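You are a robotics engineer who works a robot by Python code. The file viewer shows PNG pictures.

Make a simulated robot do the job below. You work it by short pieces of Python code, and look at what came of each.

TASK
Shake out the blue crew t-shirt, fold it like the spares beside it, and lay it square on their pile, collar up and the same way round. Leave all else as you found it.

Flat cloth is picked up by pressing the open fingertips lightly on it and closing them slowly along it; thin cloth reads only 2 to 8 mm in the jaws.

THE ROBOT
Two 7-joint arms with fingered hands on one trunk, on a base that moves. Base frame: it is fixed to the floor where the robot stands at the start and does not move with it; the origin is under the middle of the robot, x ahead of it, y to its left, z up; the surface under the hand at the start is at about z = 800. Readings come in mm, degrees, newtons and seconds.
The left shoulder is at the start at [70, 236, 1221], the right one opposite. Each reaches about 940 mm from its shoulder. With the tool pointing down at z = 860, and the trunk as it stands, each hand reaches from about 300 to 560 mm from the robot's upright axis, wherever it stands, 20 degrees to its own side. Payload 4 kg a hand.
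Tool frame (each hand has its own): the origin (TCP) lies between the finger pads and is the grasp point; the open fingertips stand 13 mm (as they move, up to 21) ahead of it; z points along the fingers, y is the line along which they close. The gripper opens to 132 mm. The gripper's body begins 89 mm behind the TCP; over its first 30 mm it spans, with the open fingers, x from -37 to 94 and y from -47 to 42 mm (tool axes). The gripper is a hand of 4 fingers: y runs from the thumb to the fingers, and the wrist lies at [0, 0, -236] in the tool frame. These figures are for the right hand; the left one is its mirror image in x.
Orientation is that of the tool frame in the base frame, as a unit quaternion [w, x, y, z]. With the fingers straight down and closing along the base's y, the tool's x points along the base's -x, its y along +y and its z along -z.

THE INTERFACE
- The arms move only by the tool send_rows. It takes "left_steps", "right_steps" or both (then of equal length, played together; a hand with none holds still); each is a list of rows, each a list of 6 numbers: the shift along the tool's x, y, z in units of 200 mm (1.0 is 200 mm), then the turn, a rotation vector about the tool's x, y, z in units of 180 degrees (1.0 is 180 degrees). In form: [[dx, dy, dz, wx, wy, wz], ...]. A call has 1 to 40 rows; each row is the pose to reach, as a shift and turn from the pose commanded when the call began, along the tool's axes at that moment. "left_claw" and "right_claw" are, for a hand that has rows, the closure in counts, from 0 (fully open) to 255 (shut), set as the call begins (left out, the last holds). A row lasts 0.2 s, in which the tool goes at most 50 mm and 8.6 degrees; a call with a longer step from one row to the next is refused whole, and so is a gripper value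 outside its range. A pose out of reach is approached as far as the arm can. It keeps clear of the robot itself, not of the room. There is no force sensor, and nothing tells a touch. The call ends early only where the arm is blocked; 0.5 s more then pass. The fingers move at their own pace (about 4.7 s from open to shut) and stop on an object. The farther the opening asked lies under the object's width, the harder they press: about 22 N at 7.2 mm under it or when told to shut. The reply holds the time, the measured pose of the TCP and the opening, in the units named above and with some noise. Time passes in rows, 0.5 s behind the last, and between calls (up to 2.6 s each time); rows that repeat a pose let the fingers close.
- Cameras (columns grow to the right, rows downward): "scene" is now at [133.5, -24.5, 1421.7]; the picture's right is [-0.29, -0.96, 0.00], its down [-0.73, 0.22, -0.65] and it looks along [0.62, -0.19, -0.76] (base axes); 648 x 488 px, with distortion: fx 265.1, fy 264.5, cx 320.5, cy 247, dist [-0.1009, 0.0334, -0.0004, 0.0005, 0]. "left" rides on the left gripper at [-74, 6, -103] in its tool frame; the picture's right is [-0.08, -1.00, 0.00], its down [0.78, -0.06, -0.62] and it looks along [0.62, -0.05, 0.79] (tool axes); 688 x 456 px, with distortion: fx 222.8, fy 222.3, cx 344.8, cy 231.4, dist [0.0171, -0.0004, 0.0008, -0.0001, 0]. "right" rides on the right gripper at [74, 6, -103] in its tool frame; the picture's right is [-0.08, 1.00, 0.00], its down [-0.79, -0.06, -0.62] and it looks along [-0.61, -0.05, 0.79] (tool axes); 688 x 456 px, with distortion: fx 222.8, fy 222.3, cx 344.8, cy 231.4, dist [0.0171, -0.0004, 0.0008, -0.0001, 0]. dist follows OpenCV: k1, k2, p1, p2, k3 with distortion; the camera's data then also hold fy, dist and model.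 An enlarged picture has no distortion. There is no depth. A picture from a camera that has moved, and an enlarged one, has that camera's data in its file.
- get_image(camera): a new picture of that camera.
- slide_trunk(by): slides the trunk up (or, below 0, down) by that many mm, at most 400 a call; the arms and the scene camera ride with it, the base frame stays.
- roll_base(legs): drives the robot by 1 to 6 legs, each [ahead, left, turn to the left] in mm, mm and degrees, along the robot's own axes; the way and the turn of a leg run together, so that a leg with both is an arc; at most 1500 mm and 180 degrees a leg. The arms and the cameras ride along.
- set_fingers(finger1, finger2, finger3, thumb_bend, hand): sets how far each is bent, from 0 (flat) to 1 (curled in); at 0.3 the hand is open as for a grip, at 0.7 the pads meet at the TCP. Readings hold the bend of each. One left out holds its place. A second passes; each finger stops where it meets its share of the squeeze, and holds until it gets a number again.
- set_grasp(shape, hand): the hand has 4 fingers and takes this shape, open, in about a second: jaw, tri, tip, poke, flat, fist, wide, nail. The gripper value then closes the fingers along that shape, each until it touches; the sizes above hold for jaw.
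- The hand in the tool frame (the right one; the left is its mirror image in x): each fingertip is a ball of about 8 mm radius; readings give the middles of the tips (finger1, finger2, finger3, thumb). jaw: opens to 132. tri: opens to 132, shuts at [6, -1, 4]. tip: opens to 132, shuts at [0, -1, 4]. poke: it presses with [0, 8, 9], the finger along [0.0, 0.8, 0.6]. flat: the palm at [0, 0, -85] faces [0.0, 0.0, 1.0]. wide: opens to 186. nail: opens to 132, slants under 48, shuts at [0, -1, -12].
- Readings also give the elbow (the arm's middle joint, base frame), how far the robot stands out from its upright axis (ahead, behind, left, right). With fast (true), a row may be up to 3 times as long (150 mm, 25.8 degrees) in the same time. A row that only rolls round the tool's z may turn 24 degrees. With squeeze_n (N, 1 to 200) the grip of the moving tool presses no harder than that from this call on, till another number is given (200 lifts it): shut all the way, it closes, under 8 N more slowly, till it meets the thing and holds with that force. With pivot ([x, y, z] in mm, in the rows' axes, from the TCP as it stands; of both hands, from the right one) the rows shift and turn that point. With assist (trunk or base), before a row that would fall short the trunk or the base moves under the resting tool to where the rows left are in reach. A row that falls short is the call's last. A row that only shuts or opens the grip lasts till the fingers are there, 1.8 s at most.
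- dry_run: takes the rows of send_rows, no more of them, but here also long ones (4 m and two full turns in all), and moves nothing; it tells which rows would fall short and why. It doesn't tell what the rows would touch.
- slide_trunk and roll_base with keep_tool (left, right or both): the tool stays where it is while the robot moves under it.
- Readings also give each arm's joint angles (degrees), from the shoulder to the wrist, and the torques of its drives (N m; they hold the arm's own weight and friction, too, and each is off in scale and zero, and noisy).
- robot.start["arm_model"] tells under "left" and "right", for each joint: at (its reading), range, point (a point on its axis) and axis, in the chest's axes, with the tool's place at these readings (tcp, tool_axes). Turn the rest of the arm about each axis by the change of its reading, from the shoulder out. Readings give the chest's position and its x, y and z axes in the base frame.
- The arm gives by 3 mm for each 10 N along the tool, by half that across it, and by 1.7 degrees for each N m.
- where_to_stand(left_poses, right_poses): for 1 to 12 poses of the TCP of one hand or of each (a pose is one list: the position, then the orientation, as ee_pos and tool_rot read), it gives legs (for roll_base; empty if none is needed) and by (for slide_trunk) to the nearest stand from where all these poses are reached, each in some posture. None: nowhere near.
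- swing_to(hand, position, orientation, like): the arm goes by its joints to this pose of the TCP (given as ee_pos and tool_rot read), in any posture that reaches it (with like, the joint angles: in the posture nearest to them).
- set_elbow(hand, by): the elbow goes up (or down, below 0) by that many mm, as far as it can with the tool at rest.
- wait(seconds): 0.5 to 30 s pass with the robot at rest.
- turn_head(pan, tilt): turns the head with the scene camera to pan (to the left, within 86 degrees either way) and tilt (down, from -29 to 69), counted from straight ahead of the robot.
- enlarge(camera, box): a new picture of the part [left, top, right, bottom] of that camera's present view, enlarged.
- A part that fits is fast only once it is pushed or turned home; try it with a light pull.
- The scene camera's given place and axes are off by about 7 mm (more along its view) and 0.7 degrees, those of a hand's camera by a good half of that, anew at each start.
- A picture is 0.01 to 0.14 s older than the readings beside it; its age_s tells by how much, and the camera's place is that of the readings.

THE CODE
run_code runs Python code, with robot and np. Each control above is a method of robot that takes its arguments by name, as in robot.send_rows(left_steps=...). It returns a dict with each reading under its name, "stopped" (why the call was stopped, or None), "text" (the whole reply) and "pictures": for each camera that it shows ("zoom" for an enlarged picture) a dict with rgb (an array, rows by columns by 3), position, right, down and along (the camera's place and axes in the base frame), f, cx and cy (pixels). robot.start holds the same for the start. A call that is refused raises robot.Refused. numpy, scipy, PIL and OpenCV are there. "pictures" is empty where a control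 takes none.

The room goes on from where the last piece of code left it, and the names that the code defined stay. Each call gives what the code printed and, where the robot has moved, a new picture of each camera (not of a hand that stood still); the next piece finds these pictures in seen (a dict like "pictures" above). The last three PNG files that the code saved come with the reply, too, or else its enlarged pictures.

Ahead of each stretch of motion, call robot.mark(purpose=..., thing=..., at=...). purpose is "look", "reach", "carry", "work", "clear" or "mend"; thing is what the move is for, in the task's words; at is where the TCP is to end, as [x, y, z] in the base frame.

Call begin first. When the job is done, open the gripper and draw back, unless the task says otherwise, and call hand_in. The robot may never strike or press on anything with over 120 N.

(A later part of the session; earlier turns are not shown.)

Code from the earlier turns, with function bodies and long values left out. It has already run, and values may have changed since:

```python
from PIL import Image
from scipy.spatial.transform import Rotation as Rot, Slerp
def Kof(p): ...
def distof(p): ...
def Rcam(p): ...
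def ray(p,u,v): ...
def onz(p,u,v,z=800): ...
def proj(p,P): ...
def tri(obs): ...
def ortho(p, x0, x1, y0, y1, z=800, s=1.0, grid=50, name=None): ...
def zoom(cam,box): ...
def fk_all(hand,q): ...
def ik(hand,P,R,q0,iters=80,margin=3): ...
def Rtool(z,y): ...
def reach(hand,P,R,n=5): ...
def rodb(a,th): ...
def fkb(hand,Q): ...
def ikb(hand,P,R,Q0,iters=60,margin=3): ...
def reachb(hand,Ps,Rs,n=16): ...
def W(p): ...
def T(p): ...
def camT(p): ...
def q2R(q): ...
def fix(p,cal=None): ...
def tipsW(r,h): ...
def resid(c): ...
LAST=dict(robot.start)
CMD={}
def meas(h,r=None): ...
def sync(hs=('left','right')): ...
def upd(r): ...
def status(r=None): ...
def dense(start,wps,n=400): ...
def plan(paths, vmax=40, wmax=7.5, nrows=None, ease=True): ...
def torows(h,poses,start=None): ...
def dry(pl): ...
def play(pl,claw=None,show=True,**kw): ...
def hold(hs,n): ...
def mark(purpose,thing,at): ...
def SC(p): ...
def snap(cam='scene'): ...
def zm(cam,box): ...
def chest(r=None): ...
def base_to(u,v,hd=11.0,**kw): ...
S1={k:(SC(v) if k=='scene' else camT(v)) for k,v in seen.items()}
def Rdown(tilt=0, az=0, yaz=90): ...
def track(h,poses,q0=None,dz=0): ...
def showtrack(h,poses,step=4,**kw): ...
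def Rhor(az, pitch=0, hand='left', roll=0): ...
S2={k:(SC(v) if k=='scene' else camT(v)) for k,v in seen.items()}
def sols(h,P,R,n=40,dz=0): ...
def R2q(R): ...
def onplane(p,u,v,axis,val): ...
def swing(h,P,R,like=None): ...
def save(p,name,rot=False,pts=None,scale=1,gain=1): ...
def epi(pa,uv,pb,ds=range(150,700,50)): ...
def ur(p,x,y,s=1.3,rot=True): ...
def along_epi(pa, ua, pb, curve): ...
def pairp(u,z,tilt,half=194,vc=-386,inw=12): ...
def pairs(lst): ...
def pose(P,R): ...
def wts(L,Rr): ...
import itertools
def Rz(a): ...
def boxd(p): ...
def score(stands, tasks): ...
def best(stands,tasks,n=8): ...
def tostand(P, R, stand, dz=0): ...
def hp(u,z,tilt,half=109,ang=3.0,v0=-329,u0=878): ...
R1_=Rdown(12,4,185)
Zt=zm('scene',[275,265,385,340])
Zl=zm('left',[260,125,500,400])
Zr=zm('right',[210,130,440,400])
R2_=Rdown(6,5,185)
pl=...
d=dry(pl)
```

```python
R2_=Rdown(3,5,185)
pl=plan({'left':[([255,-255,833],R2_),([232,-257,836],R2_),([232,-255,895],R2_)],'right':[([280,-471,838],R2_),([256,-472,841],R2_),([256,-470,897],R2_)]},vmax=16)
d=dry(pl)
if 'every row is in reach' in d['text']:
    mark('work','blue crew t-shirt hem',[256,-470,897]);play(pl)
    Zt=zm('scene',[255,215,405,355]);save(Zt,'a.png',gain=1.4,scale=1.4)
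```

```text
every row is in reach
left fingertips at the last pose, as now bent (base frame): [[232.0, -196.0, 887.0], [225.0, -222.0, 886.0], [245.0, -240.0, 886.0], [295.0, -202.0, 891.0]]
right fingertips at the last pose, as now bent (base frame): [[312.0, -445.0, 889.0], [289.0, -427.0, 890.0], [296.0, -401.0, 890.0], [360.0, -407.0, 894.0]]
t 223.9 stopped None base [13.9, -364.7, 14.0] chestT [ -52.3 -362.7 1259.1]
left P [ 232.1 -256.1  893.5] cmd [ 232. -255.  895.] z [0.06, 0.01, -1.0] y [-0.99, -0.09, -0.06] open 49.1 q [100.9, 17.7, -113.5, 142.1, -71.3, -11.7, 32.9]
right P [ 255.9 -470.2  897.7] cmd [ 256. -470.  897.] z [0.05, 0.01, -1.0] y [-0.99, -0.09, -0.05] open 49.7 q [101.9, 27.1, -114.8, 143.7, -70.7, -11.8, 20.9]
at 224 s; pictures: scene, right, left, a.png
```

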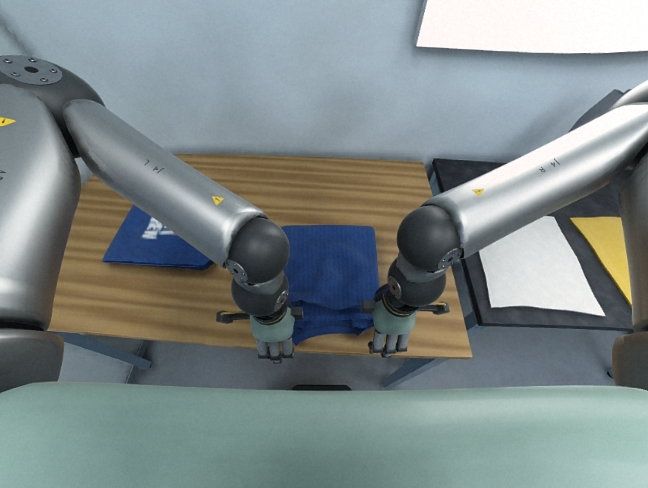

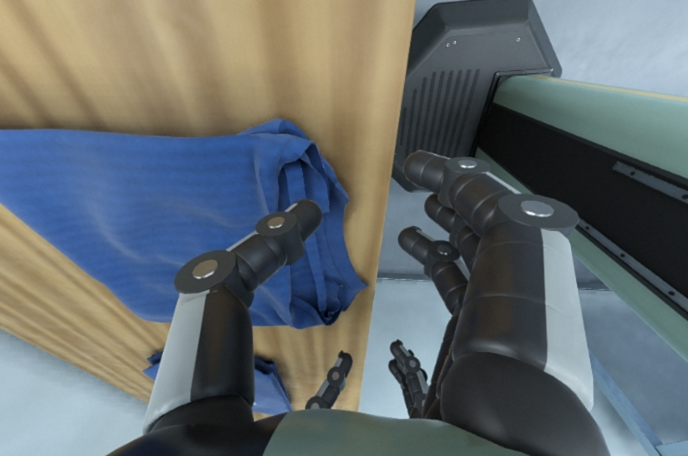

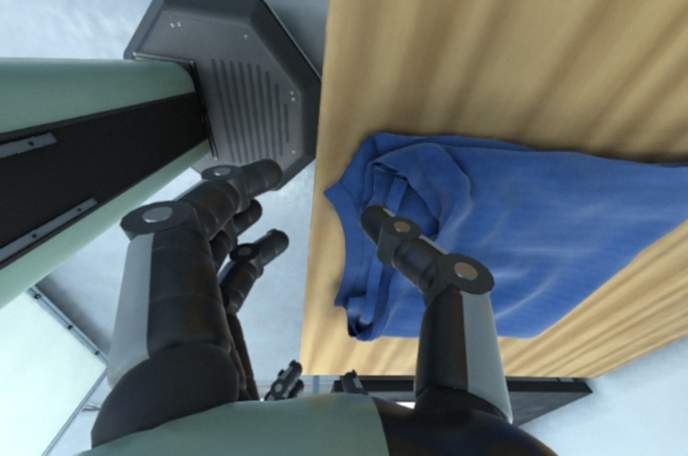

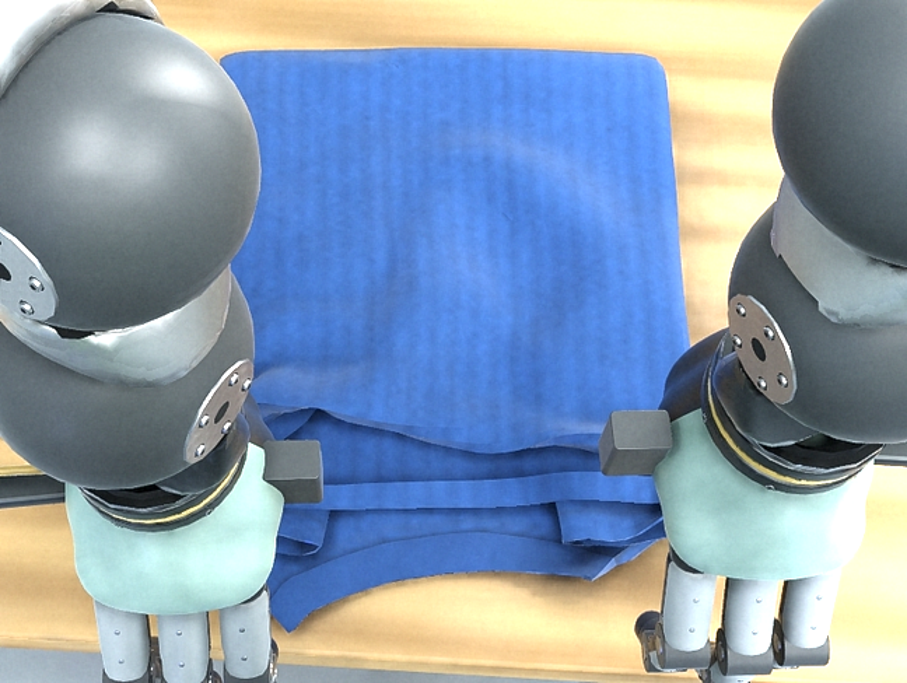

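```python
Zl=zm('left',[290,115,500,290]);Zr=zm('right',[200,105,400,260])
a=ortho(Zl,200,380,-380,-200,z=812,s=3,grid=20);b=ortho(Zr,220,400,-530,-350,z=812,s=3,grid=20)
Image.fromarray(np.clip(np.hstack([a*1.5,b*1.3]),0,255).astype(np.uint8)).save('a.png')
ortho(Zt,200,640,-540,-190,z=815,s=1.8,name='o.png');
```

```text
at 224 s; pictures: a.png, o.png
```

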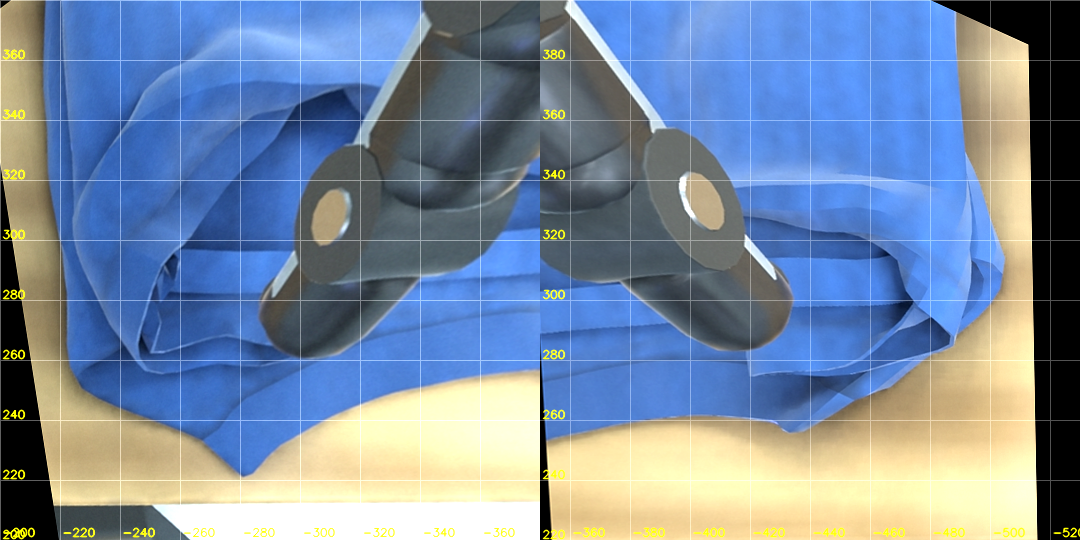

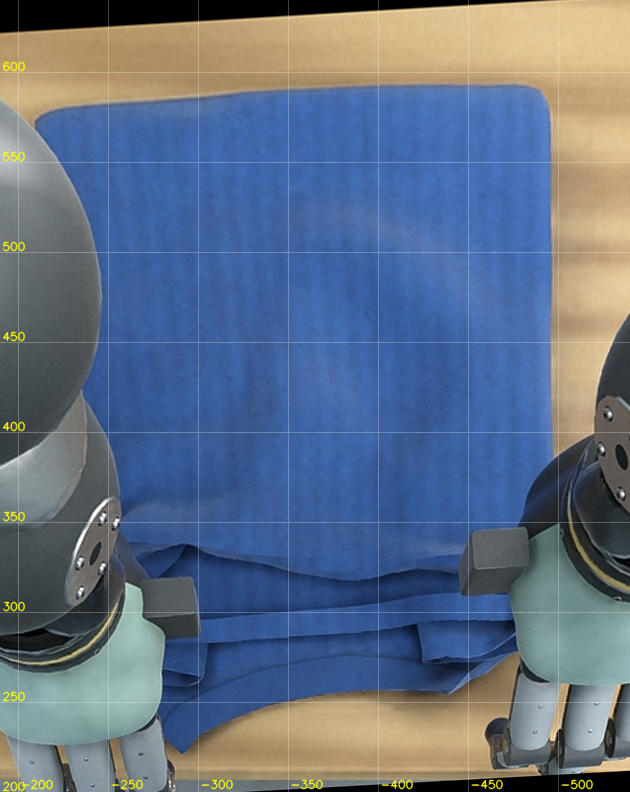

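```python
Sc=snap()
print('room corner',tri([(S1['scene'],0,97),(S1['scene'],0,97)])[0] if False else '',onplane(S1['scene'],0,97,0,955),onplane(S2['scene'],50,207,0,955),onplane(Sc,88,122,0,955))
print('table left corners',onz(Sc,110,153,800),'leg foot',onz(Sc,146,366,0))
def RP(tilt,fw=0): return Rot.from_rotvec([0,-np.radians(fw),0]).as_matrix()@Rdown(tilt,90,90)
for t0_,t1_ in ((35,10),(20,5)):
    TP={'left':[([658,300,1190],RP(t0_,15)),([658,170,1000],RP((t0_+t1_)/2,8)),([658,15,848],RP(t1_,3)),([658,-40,848],RP(t1_,3))],
        'right':[([448,300,1190],RP(t0_,5)),([448,170,1000],RP((t0_+t1_)/2)),([448,15,848],RP(t1_)),([448,-40,848],RP(t1_))]}
    best(list(itertools.product((0,40,80),range(50,301,50),(-10,-20,-30,-40,-50),(40,))),TP,4)
```

```text
room corner  [ 955.   592.3 1096.1] [ 955.   590.8 1281.2] [955.  589.3 933.7]
table left corners [944.7 583.2 800. ] leg foot [243.5 570.1   0. ]
(0, 50, -10, 40) -99 {'left': [-99.0, 123.0, 38.0, -99.0], 'right': [125.0, 175.0, 191.0, 207.0]}
(0, 50, -20, 40) -99 {'left': [-99.0, 165.0, 79.0, 52.0], 'right': [-99.0, 138.0, 153.0, 168.0]}
(0, 50, -30, 40) -99 {'left': [-99.0, -99.0, 119.0, 93.0], 'right': [-99.0, -99.0, 118.0, 131.0]}
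(0, 50, -40, 40) -99 {'left': [-99.0, -99.0, 156.0, 131.0], 'right': [-99.0, -99.0, -99.0, -99.0]}
(80, 100, -10, 40) 57 {'left': [183.0, 195.0, 89.0, 57.0], 'right': [114.0, 145.0, 170.0, 179.0]}
(0, 50, -10, 40) -99 {'left': [-99.0, 138.0, 49.0, 23.0], 'right': [-99.0, 154.0, 184.0, 202.0]}
(0, 50, -30, 40) -99 {'left': [-99.0, 217.0, 129.0, 104.0], 'right': [-99.0, -99.0, 112.0, 128.0]}
(0, 50, -20, 40) -99 {'left': [-99.0, 179.0, 89.0, 64.0], 'right': [-99.0, -99.0, 147.0, 164.0]}
at 224 s; pictures: none, as the robot has not moved
```

```python
SEEDS=np.array([[110,35,-120,95,-55,5,0],[60,55,-115,120,-10,-45,0],[130,30,-110,110,-70,20,0],[150,20,-130,90,-60,40,0],[120,5,-110,80,-60,40,0],[60,60,-40,110,-60,-30,0]],float)
for t0_,fwl,fwr in ((45,25,15),(35,35,25),(55,20,10)):
    TP={'left':[([658,300,1185],RP(t0_,fwl)),([658,170,1000],RP((t0_+8)/2,fwl/2)),([658,15,848],RP(8,3)),([658,-40,848],RP(8,8))],
        'right':[([448,300,1185],RP(t0_,fwr)),([448,170,1000],RP((t0_+8)/2,fwr/2)),([448,15,848],RP(8)),([448,-40,848],RP(8))]}
    print(t0_,fwl,fwr);best(list(itertools.product((20,60,100),(-50,-10,30),(0,-10,-20),(40,))),TP,4)
```

```text
45 25 15
(20, -50, 0, 40) -99 {'left': [-99.0, 138.0, 58.0, 55.0], 'right': [148.0, 190.0, 196.0, 212.0]}
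(20, -50, -10, 40) -99 {'left': [-99.0, 180.0, 99.0, 96.0], 'right': [-99.0, 159.0, 160.0, 187.0]}
(20, -50, -20, 40) -99 {'left': [-99.0, -99.0, 139.0, 136.0], 'right': [-99.0, -99.0, 126.0, 152.0]}
(20, -10, 0, 40) -99 {'left': [-99.0, 127.0, 44.0, 38.0], 'right': [175.0, 190.0, 213.0, 208.0]}
35 35 25
(60, -50, 0, 40) 87 {'left': [179.0, 201.0, 94.0, 90.0], 'right': [87.0, 130.0, 178.0, 178.0]}
(60, -10, 0, 40) 71 {'left': [174.0, 191.0, 79.0, 71.0], 'right': [93.0, 130.0, 178.0, 178.0]}
(100, 30, 0, 40) 56 {'left': [148.0, 212.0, 95.0, 81.0], 'right': [56.0, 90.0, 138.0, 138.0]}
(100, -10, 0, 40) 56 {'left': [148.0, 212.0, 113.0, 103.0], 'right': [56.0, 90.0, 138.0, 138.0]}
55 20 10
(20, -50, 0, 40) -99 {'left': [-99.0, 122.0, 58.0, 55.0], 'right': [160.0, 199.0, 196.0, 212.0]}
(20, -50, -10, 40) -99 {'left': [-99.0, 166.0, 99.0, 96.0], 'right': [126.0, 163.0, 160.0, 187.0]}
(20, -50, -20, 40) -99 {'left': [-99.0, -99.0, 139.0, 136.0], 'right': [-99.0, -99.0, 126.0, 152.0]}
(20, -10, 0, 40) -99 {'left': [-99.0, 111.0, 44.0, 38.0], 'right': [189.0, 200.0, 213.0, 208.0]}
at 224 s; pictures: none, as the robot has not moved
```

```python
RLp=Rdown(6,-12,168);RRp=Rdown(6,18,198)
pl=plan({'left':[([258,-247,858],RLp),([262,-247,817],RLp)],'right':[([287,-466,860],RRp),([291,-466,816],RRp)]},vmax=12)
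d=dry(pl)
if 'every row is in reach' in d['text']:
    mark('reach','folded blue crew t-shirt',[291,-466,816]);play(pl,claw={'left':158,'right':158})
    print(T(tipsW(LAST,'left')),T(tipsW(LAST,'right')))
```

```text
every row is in reach
left fingertips at the last pose, as now bent (base frame): [[266.0, -170.0, 807.0], [251.0, -192.0, 806.0], [265.0, -216.0, 806.0], [324.0, -194.0, 814.0]]
right fingertips at the last pose, as now bent (base frame): [[350.0, -442.0, 807.0], [328.0, -428.0, 806.0], [328.0, -401.0, 807.0], [392.0, -392.0, 814.0]]
t 226.3 stopped None base [13.9, -364.7, 14.0] chestT [ -54.  -362.6 1261.1]
left P [ 261.3 -247.9  820.4] cmd [ 262. -247.  817.] z [0.1, -0.03, -0.99] y [-0.97, 0.21, -0.1] open 50.6 q [91.1, 21.8, -121.6, 132.4, -65.1, -25.7, 0.8]
right P [ 290.4 -465.5  817.3] cmd [ 291. -466.  816.] z [0.11, 0.03, -0.99] y [-0.94, -0.31, -0.11] open 50.2 q [91.3, 27.4, -122.3, 131.5, -63.8, -25.8, -6.0]
[[ 235.2 -218.6  811.8]
 [ 230.2 -241.5  811.4]
 [ 225.2 -264.2  811.2]
 [ 296.1 -255.   820.3]] [[ 267.1 -496.6  808.3]
 [ 259.4 -476.2  809.1]
 [ 252.5 -453.5  808.9]
 [ 324.3 -454.5  816.5]]
at 226 s; pictures: scene, right, left
```

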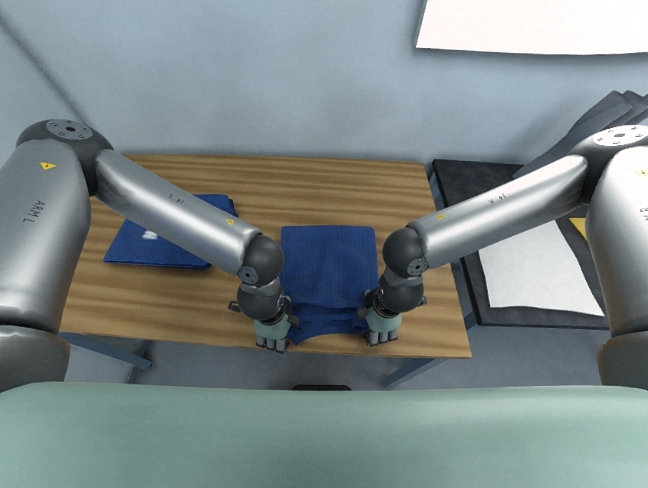

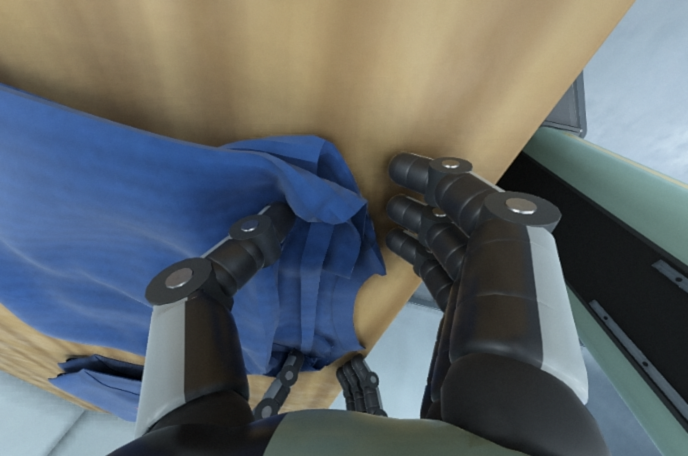

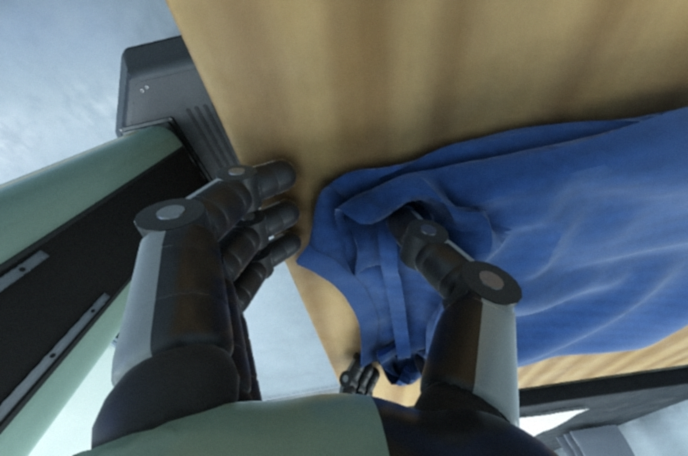

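```python
pl={}
for h,az,yz,dz in (('left',-12,168,-0.5),('right',18,198,-2.0)):
    P,R=CMD[h];e=np.array([np.cos(np.radians(az)),np.sin(np.radians(az)),0])
    pl[h]=[(P+e*17*min(1,(i+1)/9)+[0,0,dz*min(1,(i+1)/9)],Rdown(6+3*min(1,(i+1)/9),az,yz)) for i in range(11)]
play(pl,claw={'left':255,'right':255})
print(LAST['left_fingertips'],LAST['right_fingertips'])
```

```text
t 229.1 stopped None base [13.8, -364.7, 14.0] chestT [ -54.4 -362.9 1261.2]
left P [ 277.4 -251.7  819.3] cmd [ 278.6 -250.5  816.5] z [0.15, -0.04, -0.99] y [-0.97, 0.2, -0.16] open 14.1 q [91.6, 21.2, -122.6, 131.5, -63.8, -28.5, 0.2]
right P [ 305.1 -460.6  816.4] cmd [ 307.2 -460.7  814. ] z [0.15, 0.05, -0.99] y [-0.94, -0.3, -0.16] open 7.3 q [90.9, 27.8, -122.2, 130.5, -62.8, -28.4, -7.4]
[[-23.1, 2.1, 5.7], [-0.2, 7.6, 5.9], [24.0, 10.4, 4.2], [1.0, -26.5, 4.2]] [[22.5, 1.6, 4.7], [-0.6, 2.7, 6.0], [-23.0, 5.3, 6.4], [0.0, -22.3, 4.5]]
at 229 s; pictures: scene, right, left
```

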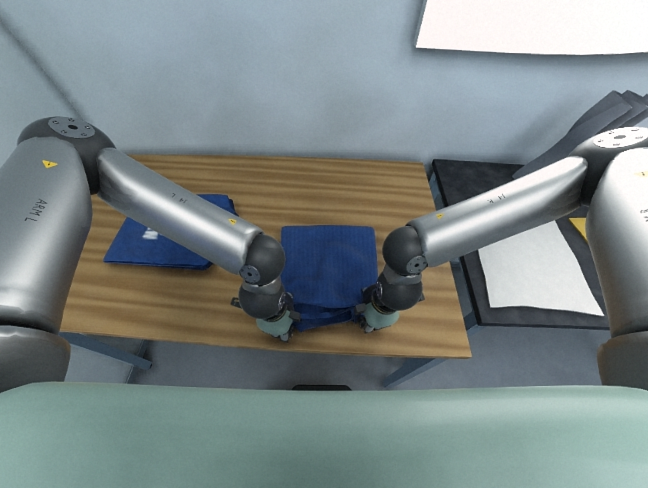

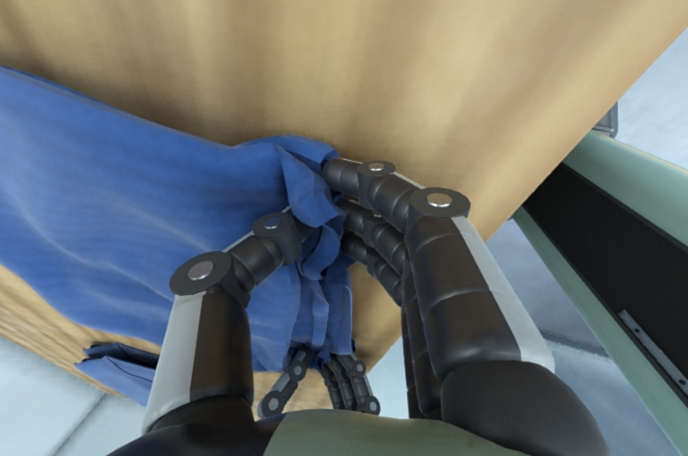

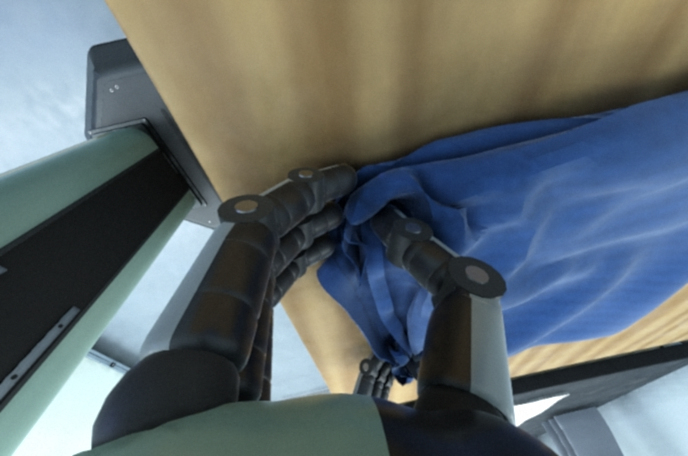

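```python
PL,RL=CMD['left'];PR,RR=CMD['right']
pre={'left':[(PL+[0,0,1.2*(i+1)],RL) for i in range(3)],'right':[(PR+[0,0,1.0*(i+1)],RR) for i in range(3)]}
pl=plan({'left':[(PL+[3,1,25],RL),([312,-246,915],Rdown(12,-5,170))],'right':[(PR+[2,-1,25],RR),([334,-460,915],Rdown(12,10,196))]},vmax=18)
pl={h:pre[h]+pl[h] for h in pl}
mark('carry','folded blue crew t-shirt',[448,15,848]);play(pl)
print(LAST['left_fingertips'],LAST['right_fingertips'])
Zt=zm('scene',[255,215,405,355]);save(Zt,'a.png',gain=1.4,scale=1.4)
```

```text
t 231.9 stopped None base [13.9, -364.7, 14.0] chestT [ -52.1 -362.4 1259.6]
left P [ 311.8 -246.5  914.2] cmd [ 312. -246.  915.] z [0.21, -0.02, -0.98] y [-0.96, 0.17, -0.21] open 1.5 q [105.2, 23.7, -114.4, 137.7, -70.3, -15.5, 7.8]
right P [ 333.3 -460.2  915.3] cmd [ 334. -460.  915.] z [0.21, 0.03, -0.98] y [-0.94, -0.27, -0.21] open 3.3 q [104.9, 28.7, -114.5, 137.7, -70.9, -15.5, 3.1]
[[-23.5, -11.0, 0.3], [0.7, 6.4, 6.5], [22.9, -10.0, -1.0], [-0.5, -13.0, 0.8]] [[22.6, -6.3, 1.1], [-0.8, 4.9, 5.9], [-23.0, -2.2, 2.9], [-0.4, -14.7, 2.2]]
at 232 s; pictures: scene, right, left, a.png
```

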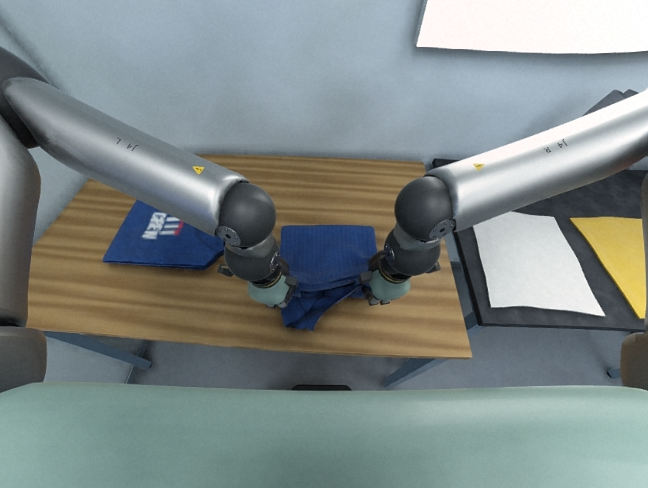

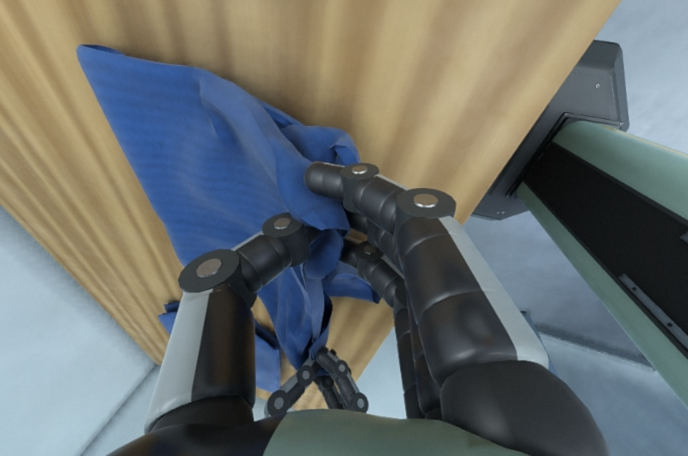

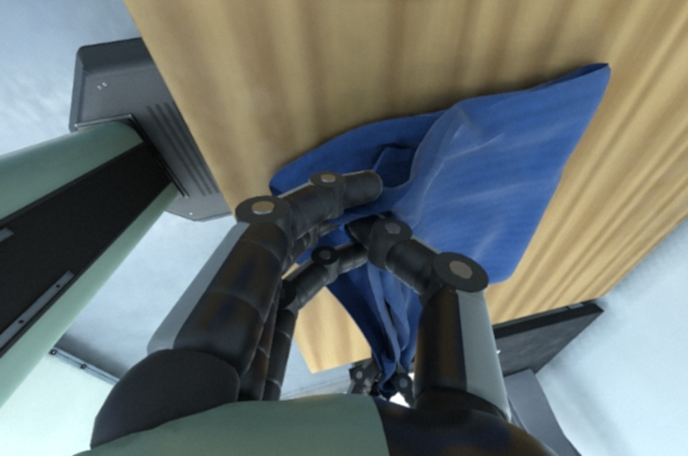

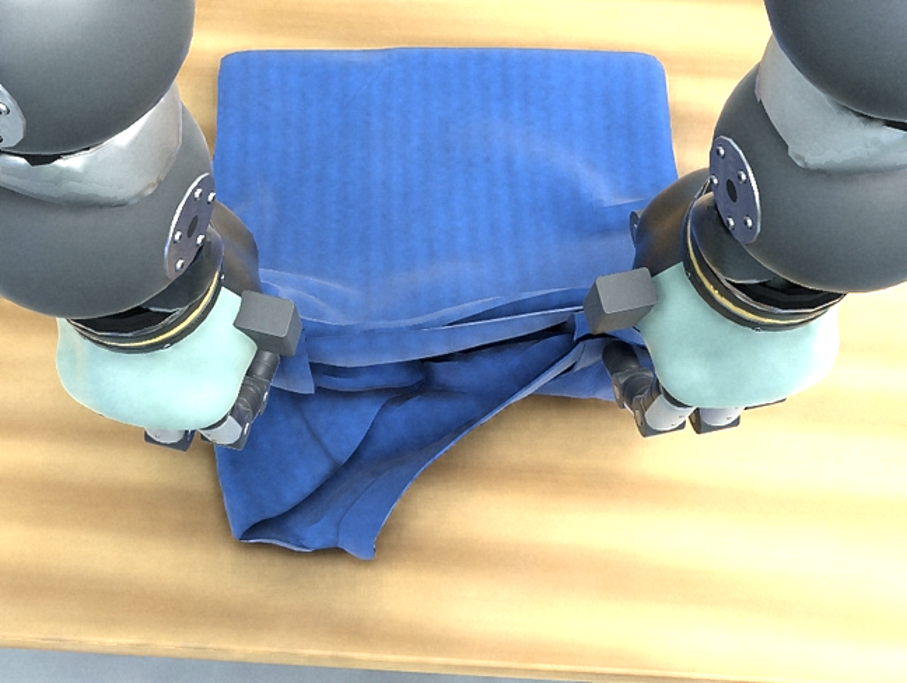

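```python
print('left corner',onz(Zt,238/1.4,540/1.4,806),'tip',onz(Zt,372/1.4,557/1.4,804),'seam',onz(Zt,300/1.4,551/1.4,804))
Zr=zm('right',[190,70,420,320]);save(Zr,'a.png',gain=1.5,scale=1.4)
Zl=zm('left',[250,100,480,330]);save(Zl,'b.png',gain=1.8,scale=1.4)
Zt2=zm('scene',[325,265,405,325]);save(Zt2,'c.png',gain=1.6,scale=1.2)
```

```text
left corner [ 267.4 -259.4  806. ] tip [ 263.1 -328.7  804. ] seam [ 264.1 -291.6  804. ]
at 232 s; pictures: a.png, b.png, c.png
```

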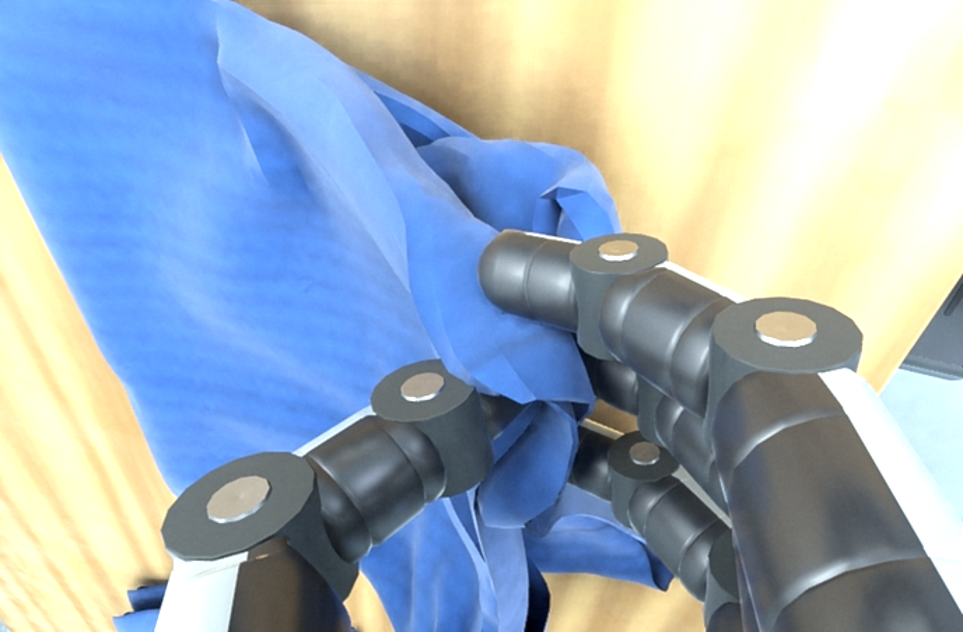

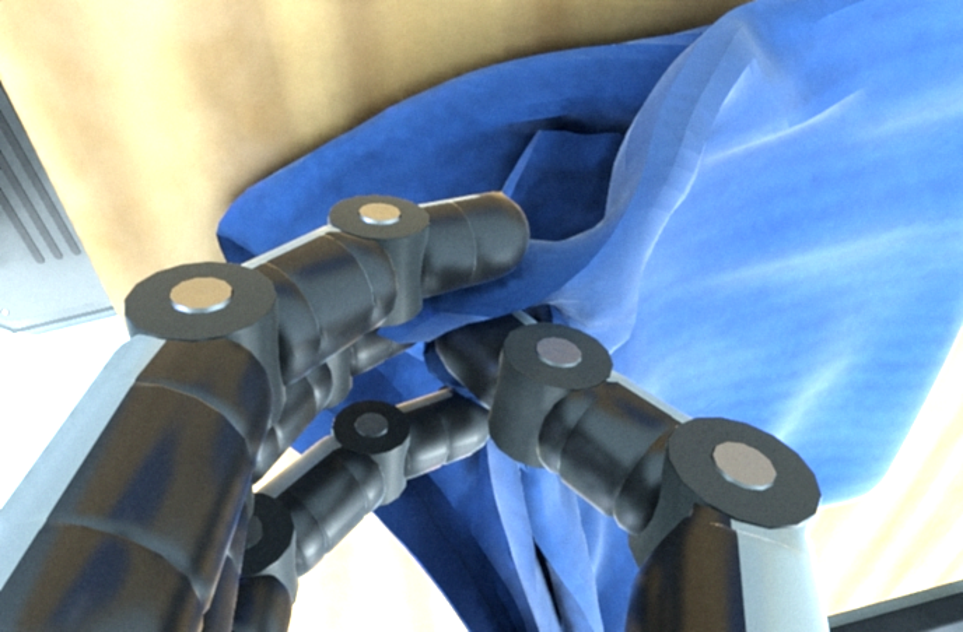

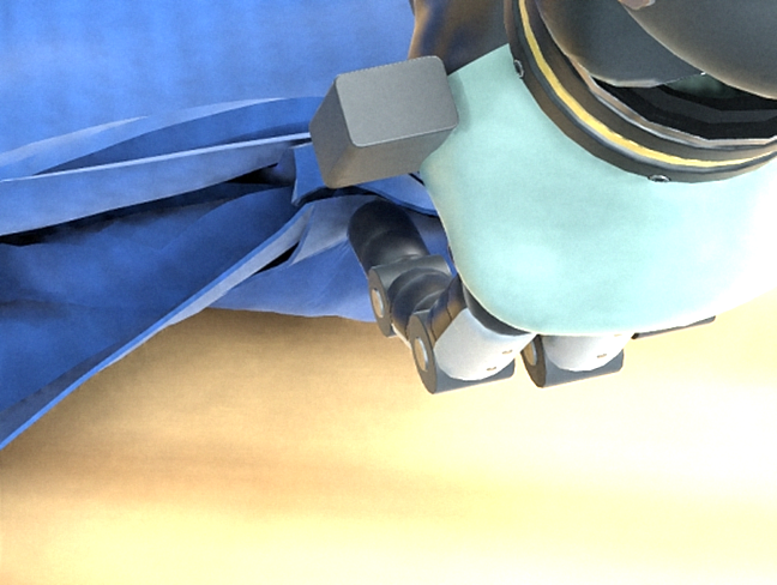

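```python
RLp=Rdown(2,0,180)
pl=plan({'left':[([299,-268,868],Rdown(6,-2,176)),([295,-278,836],RLp)],'right':[([308,-461,872],Rdown(10,12,196)),([298,-461,850],Rdown(8,14,196))]},vmax=18)
mark('mend','folded blue crew t-shirt',[295,-278,836]);play(pl,show=False)
upd(robot.set_fingers(hand='left',finger1=0.48,finger2=0.42,finger3=0.48,thumb_bend=0.52));status();print(LAST['left_fingertips'])
Zl=zm('left',[230,110,500,330]);save(Zl,'b.png',gain=1.8,scale=1.3)
```

```text
t 235.4 stopped None base [13.9, -364.7, 14.0] chestT [ -51.9 -362.6 1259.6]
left P [ 294.6 -279.2  835.4] cmd [ 295. -278.  836.] z [0.04, 0.0, -1.0] y [-1.0, 0.0, -0.04] open 41.4 q [93.4, 17.2, -116.9, 124.3, -67.0, -13.9, 10.9]
right P [ 297.5 -461.1  850.6] cmd [ 298. -461.  850.] z [0.13, 0.03, -0.99] y [-0.95, -0.27, -0.13] open 3.3 q [95.3, 27.1, -118.9, 135.0, -67.8, -22.7, 1.0]
[[-22.5, 12.9, 4.9], [0.0, 29.9, 7.4], [22.7, 14.1, 5.7], [0.1, -39.5, 4.5]]
at 235 s; pictures: scene, right, left, b.png
```

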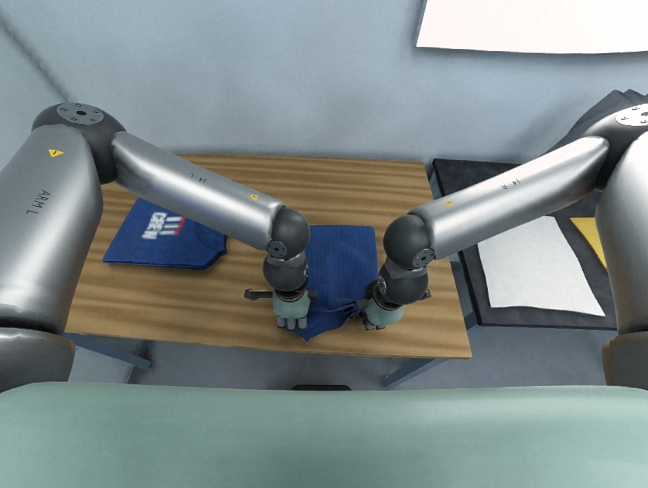

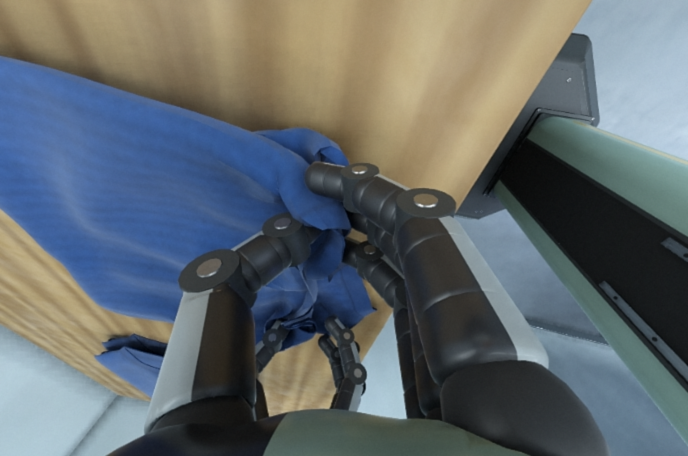

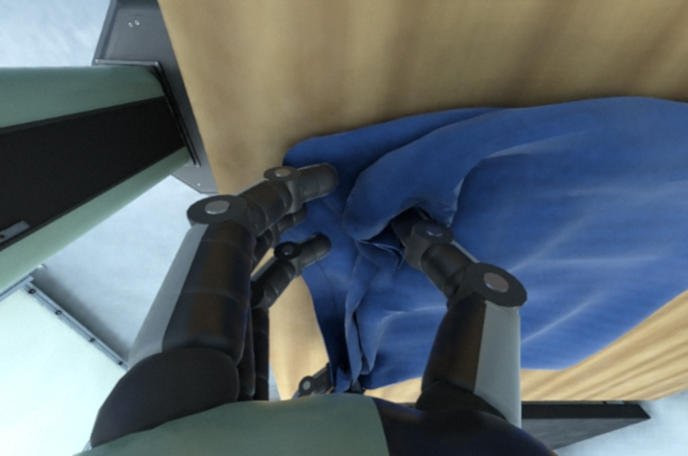

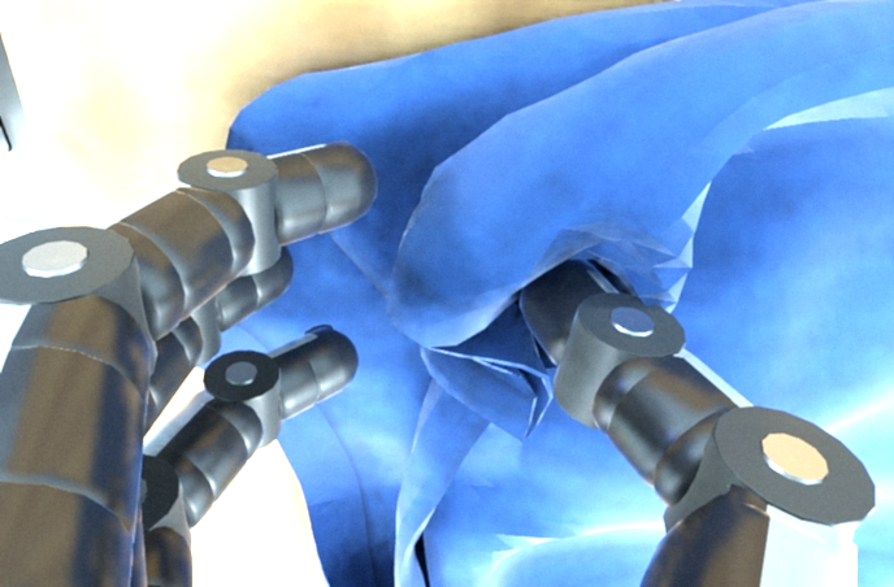

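```python
Lc=snap('left')
a=ortho(Lc,200,400,-400,-190,z=807,s=3,grid=20)
Image.fromarray(np.clip(a*1.7,0,255).astype(np.uint8)).save('a.png')
print('hem corner',[onz(Lc,343,215,z).round() for z in (815,825,835)],[onz(Lc,360,178,z).round() for z in (815,825)])
print('shoulder',onz(Lc,283,160,806),onz(Lc,285,250,804),T(tipsW(LAST,'left')))
Zt=zm('scene',[262,280,392,350]);save(Zt,'b.png',gain=1.5,scale=1.3)
```

```text
hem corner [array([ 295., -287.,  815.]), array([ 294., -281.,  825.]), array([ 294., -274.,  835.])] [array([ 303., -260.,  815.]), array([ 302., -256.,  825.])]
shoulder [ 257.2 -255.7  806. ] [ 251.4 -331.3  804. ] [[ 282.  -256.7  830. ]
 [ 265.  -279.2  826.8]
 [ 280.7 -301.9  829.1]
 [ 334.3 -279.4  832.5]]
at 235 s; pictures: a.png, b.png
```

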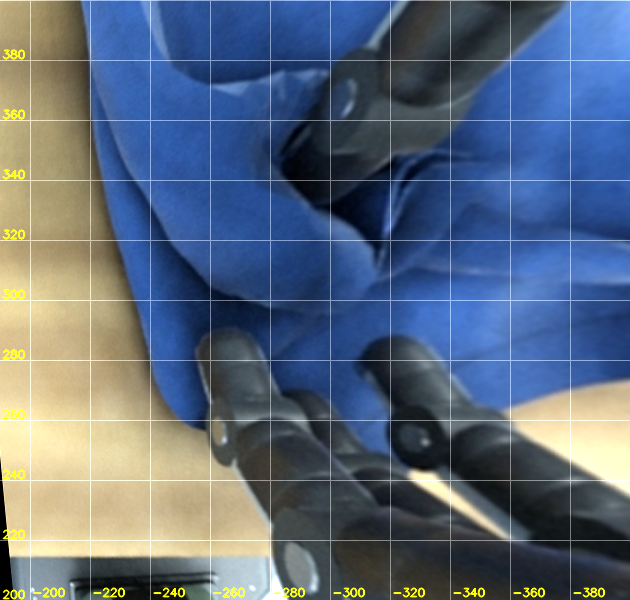

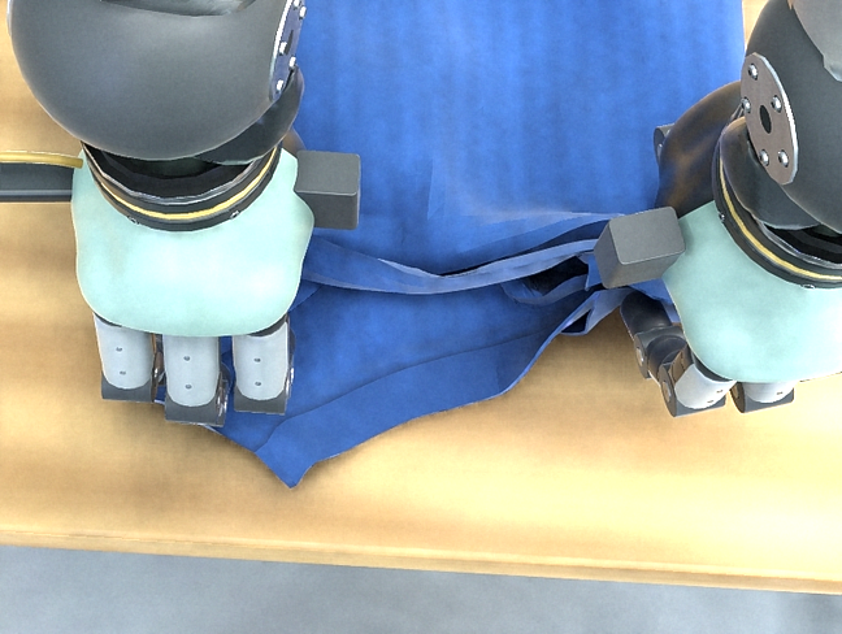

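```python
RLp=Rdown(1.5,-8,174)
pl=plan({'left':[([272,-274,832],RLp),([268,-273,826],RLp),([268,-273,816],RLp)]},vmax=8)
mark('mend','folded blue crew t-shirt',[268,-273,816]);play(pl,claw={'left':135})
print(T(tipsW(LAST,'left')),LAST['left_fingertips'])
Zl=zm('left',[230,110,500,330]);save(Zl,'b.png',gain=1.8,scale=1.3)
```

```text
t 237.1 stopped None base [13.9, -364.7, 14.0] chestT [ -53.4 -362.8 1259.7]
left P [ 269.8 -274.6  821.1] cmd [ 268. -273.  816.] z [0.05, -0.01, -1.0] y [-0.99, 0.1, -0.05] open 62.7 q [92.0, 16.6, -119.8, 127.3, -65.3, -18.6, 8.0]
right P [ 296.9 -461.1  850.6] cmd [ 298. -461.  850.] z [0.13, 0.03, -0.99] y [-0.95, -0.27, -0.13] open 3.3 q [95.2, 27.1, -118.9, 134.9, -67.8, -22.7, 0.9]
[[ 233.  -247.7  813. ]
 [ 231.2 -270.5  813.9]
 [ 229.  -294.1  814.5]
 [ 311.5 -278.9  820.8]] [[-23.1, 39.7, 6.0], [-0.2, 39.1, 5.2], [23.5, 38.9, 4.7], [0.0, -41.9, 2.4]]
at 237 s; pictures: scene, left, b.png
```

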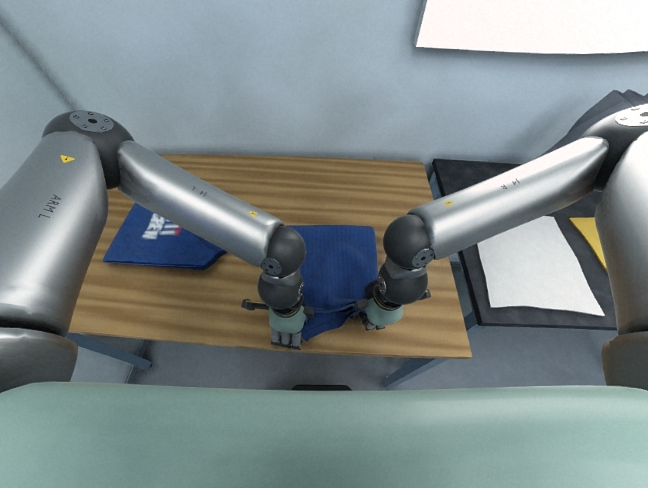

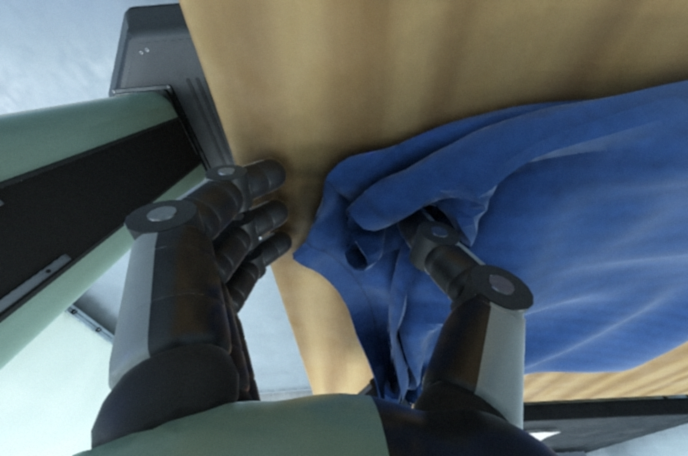

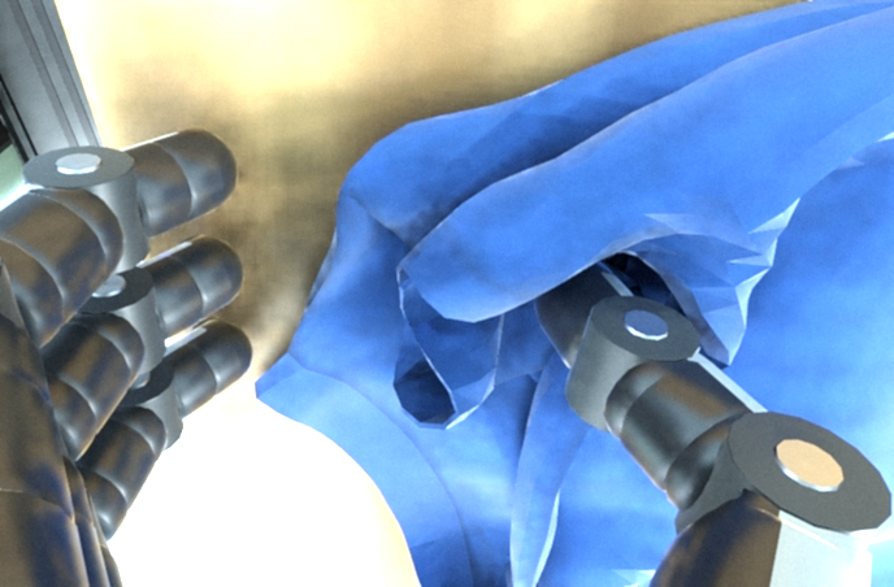

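```python
def bite(Tm,az,op,dh=9.5,zf=811,press=2.5):
    # thumb centre stays over Tm (u,v), fingertips on the table toward az+180
    d=op+18;t=np.degrees(np.arcsin(min(dh/d,0.42)));R=Rdown(t,az,az+180)
    e=np.array([np.cos(np.radians(az)),np.sin(np.radians(az)),0])
    F=np.array([Tm[0],Tm[1],zf-press])-e*d*np.cos(np.radians(t))
    return F-R@np.array([0,op/2+8,5.]),R
def clawof(op): return int(round(255*(1-op/132.)))
Tm=(325,-280);az=-6
P1,Rb=bite(Tm,az,76)
print(P1,bite(Tm,az,8)[0])
pl={'left':[(CMD['left'][0]+[2,0,10],CMD['left'][1]),(P1+[-2,0,11],Rb),(P1+[0,0,9],Rb),(P1+[0,0,4],Rb),(P1,Rb)]}
play(pl,claw={'left':clawof(76)},show=False);print(T(tipsW(LAST,'left')),LAST['left_opening'])
for o0,o1,cl in ((76,40,clawof(40)),(40,8,255)):
    n=7
    play({'left':[bite(Tm,az,o0+(o1-o0)*(i+1)/n) for i in range(n)]},claw={'left':cl},show=False);print(T(tipsW(LAST,'left')),LAST['left_opening'],meas('left')[0]-CMD['left'][0])
Zl=zm('left',[230,110,500,330]);save(Zl,'b.png',gain=1.8,scale=1.3)
```

```text
[ 277.  -275.   818.1] [ 310.2 -278.4  817.5]
[[ 234.6 -248.5  811.3]
 [ 231.  -271.7  812.5]
 [ 229.4 -294.7  811.4]
 [ 325.7 -281.8  822.2]] 76.1
[[ 281.1 -253.4  811.6]
 [ 277.5 -275.9  811.2]
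 [ 275.9 -299.5  811.2]
 [ 308.  -279.3  820.6]] 25.5 [-1.  -1.1 -0. ]
[[ 307.6 -257.4  812. ]
 [ 302.2 -278.4  810.6]
 [ 303.9 -301.5  814.8]
 [ 319.6 -280.3  820.9]] 8.4 [-0.1 -1.5  1.6]
at 242 s; pictures: scene, left, b.png
```

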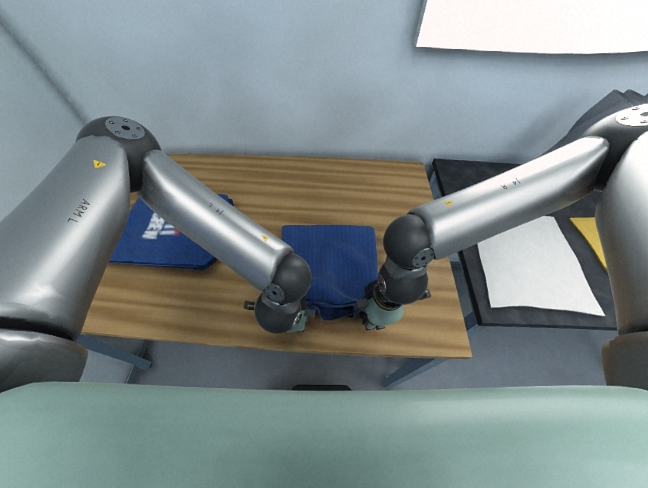

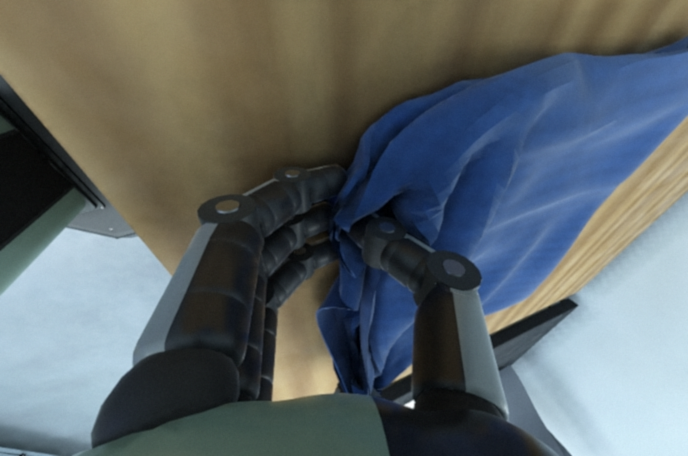

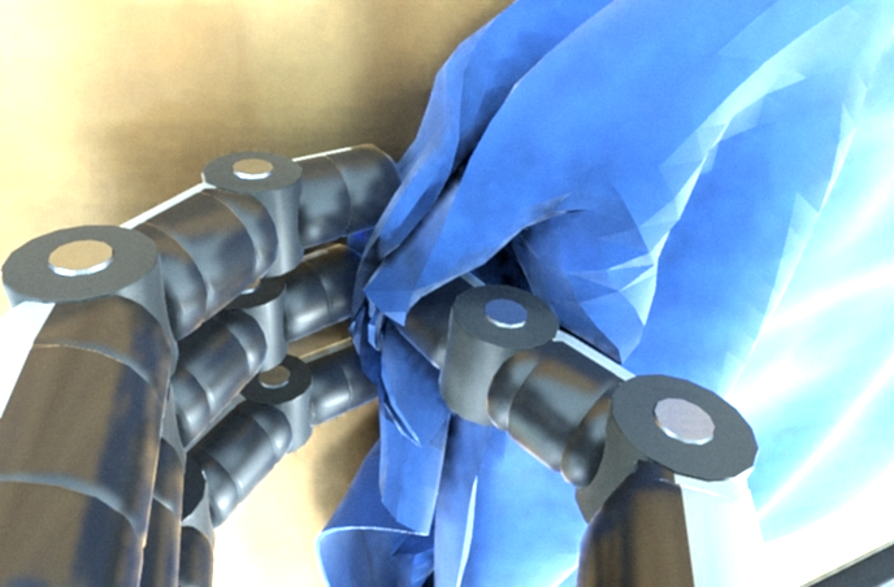

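```python
PL,RL=CMD['left'];PR,RR=CMD['right']
pre={'left':[(PL+[0,0,0.6*(i+1)],RL) for i in range(3)],'right':[(PR,RR)]*3}
pl=plan({'left':[(PL+[2,3,30],RL),([335,-262,925],Rdown(18,-4,174))],'right':[(PR+[6,0,8],RR),([335,-462,930],Rdown(14,10,192))]},vmax=18)
pl={h:pre[h]+pl[h] for h in pl}
mark('carry','folded blue crew t-shirt',[448,15,848]);play(pl)
print(LAST['left_fingertips'],LAST['right_fingertips'])
Zt=zm('scene',[255,215,405,355]);save(Zt,'a.png',gain=1.4,scale=1.4)
```

```text
t 245.1 stopped None base [13.9, -364.7, 14.0] chestT [ -52.2 -362.6 1259.4]
left P [ 334.3 -262.8  924.5] cmd [ 335. -262.  925.] z [0.31, -0.02, -0.95] y [-0.95, 0.1, -0.31] open 7.3 q [109.1, 18.5, -116.8, 137.2, -68.4, -19.4, 16.0]
right P [ 334.9 -462.2  930.1] cmd [ 335. -462.  930.] z [0.24, 0.04, -0.97] y [-0.95, -0.2, -0.24] open 3.3 q [106.5, 29.4, -113.1, 139.9, -72.4, -15.3, 8.9]
[[-22.1, 7.1, 4.9], [-0.7, 10.6, 5.0], [23.3, 4.5, 3.0], [-0.6, -9.5, 1.8]] [[22.6, -6.3, 1.1], [-0.8, 4.9, 5.9], [-23.0, -2.2, 2.9], [-0.4, -14.7, 2.2]]
at 245 s; pictures: scene, right, left, a.png
```

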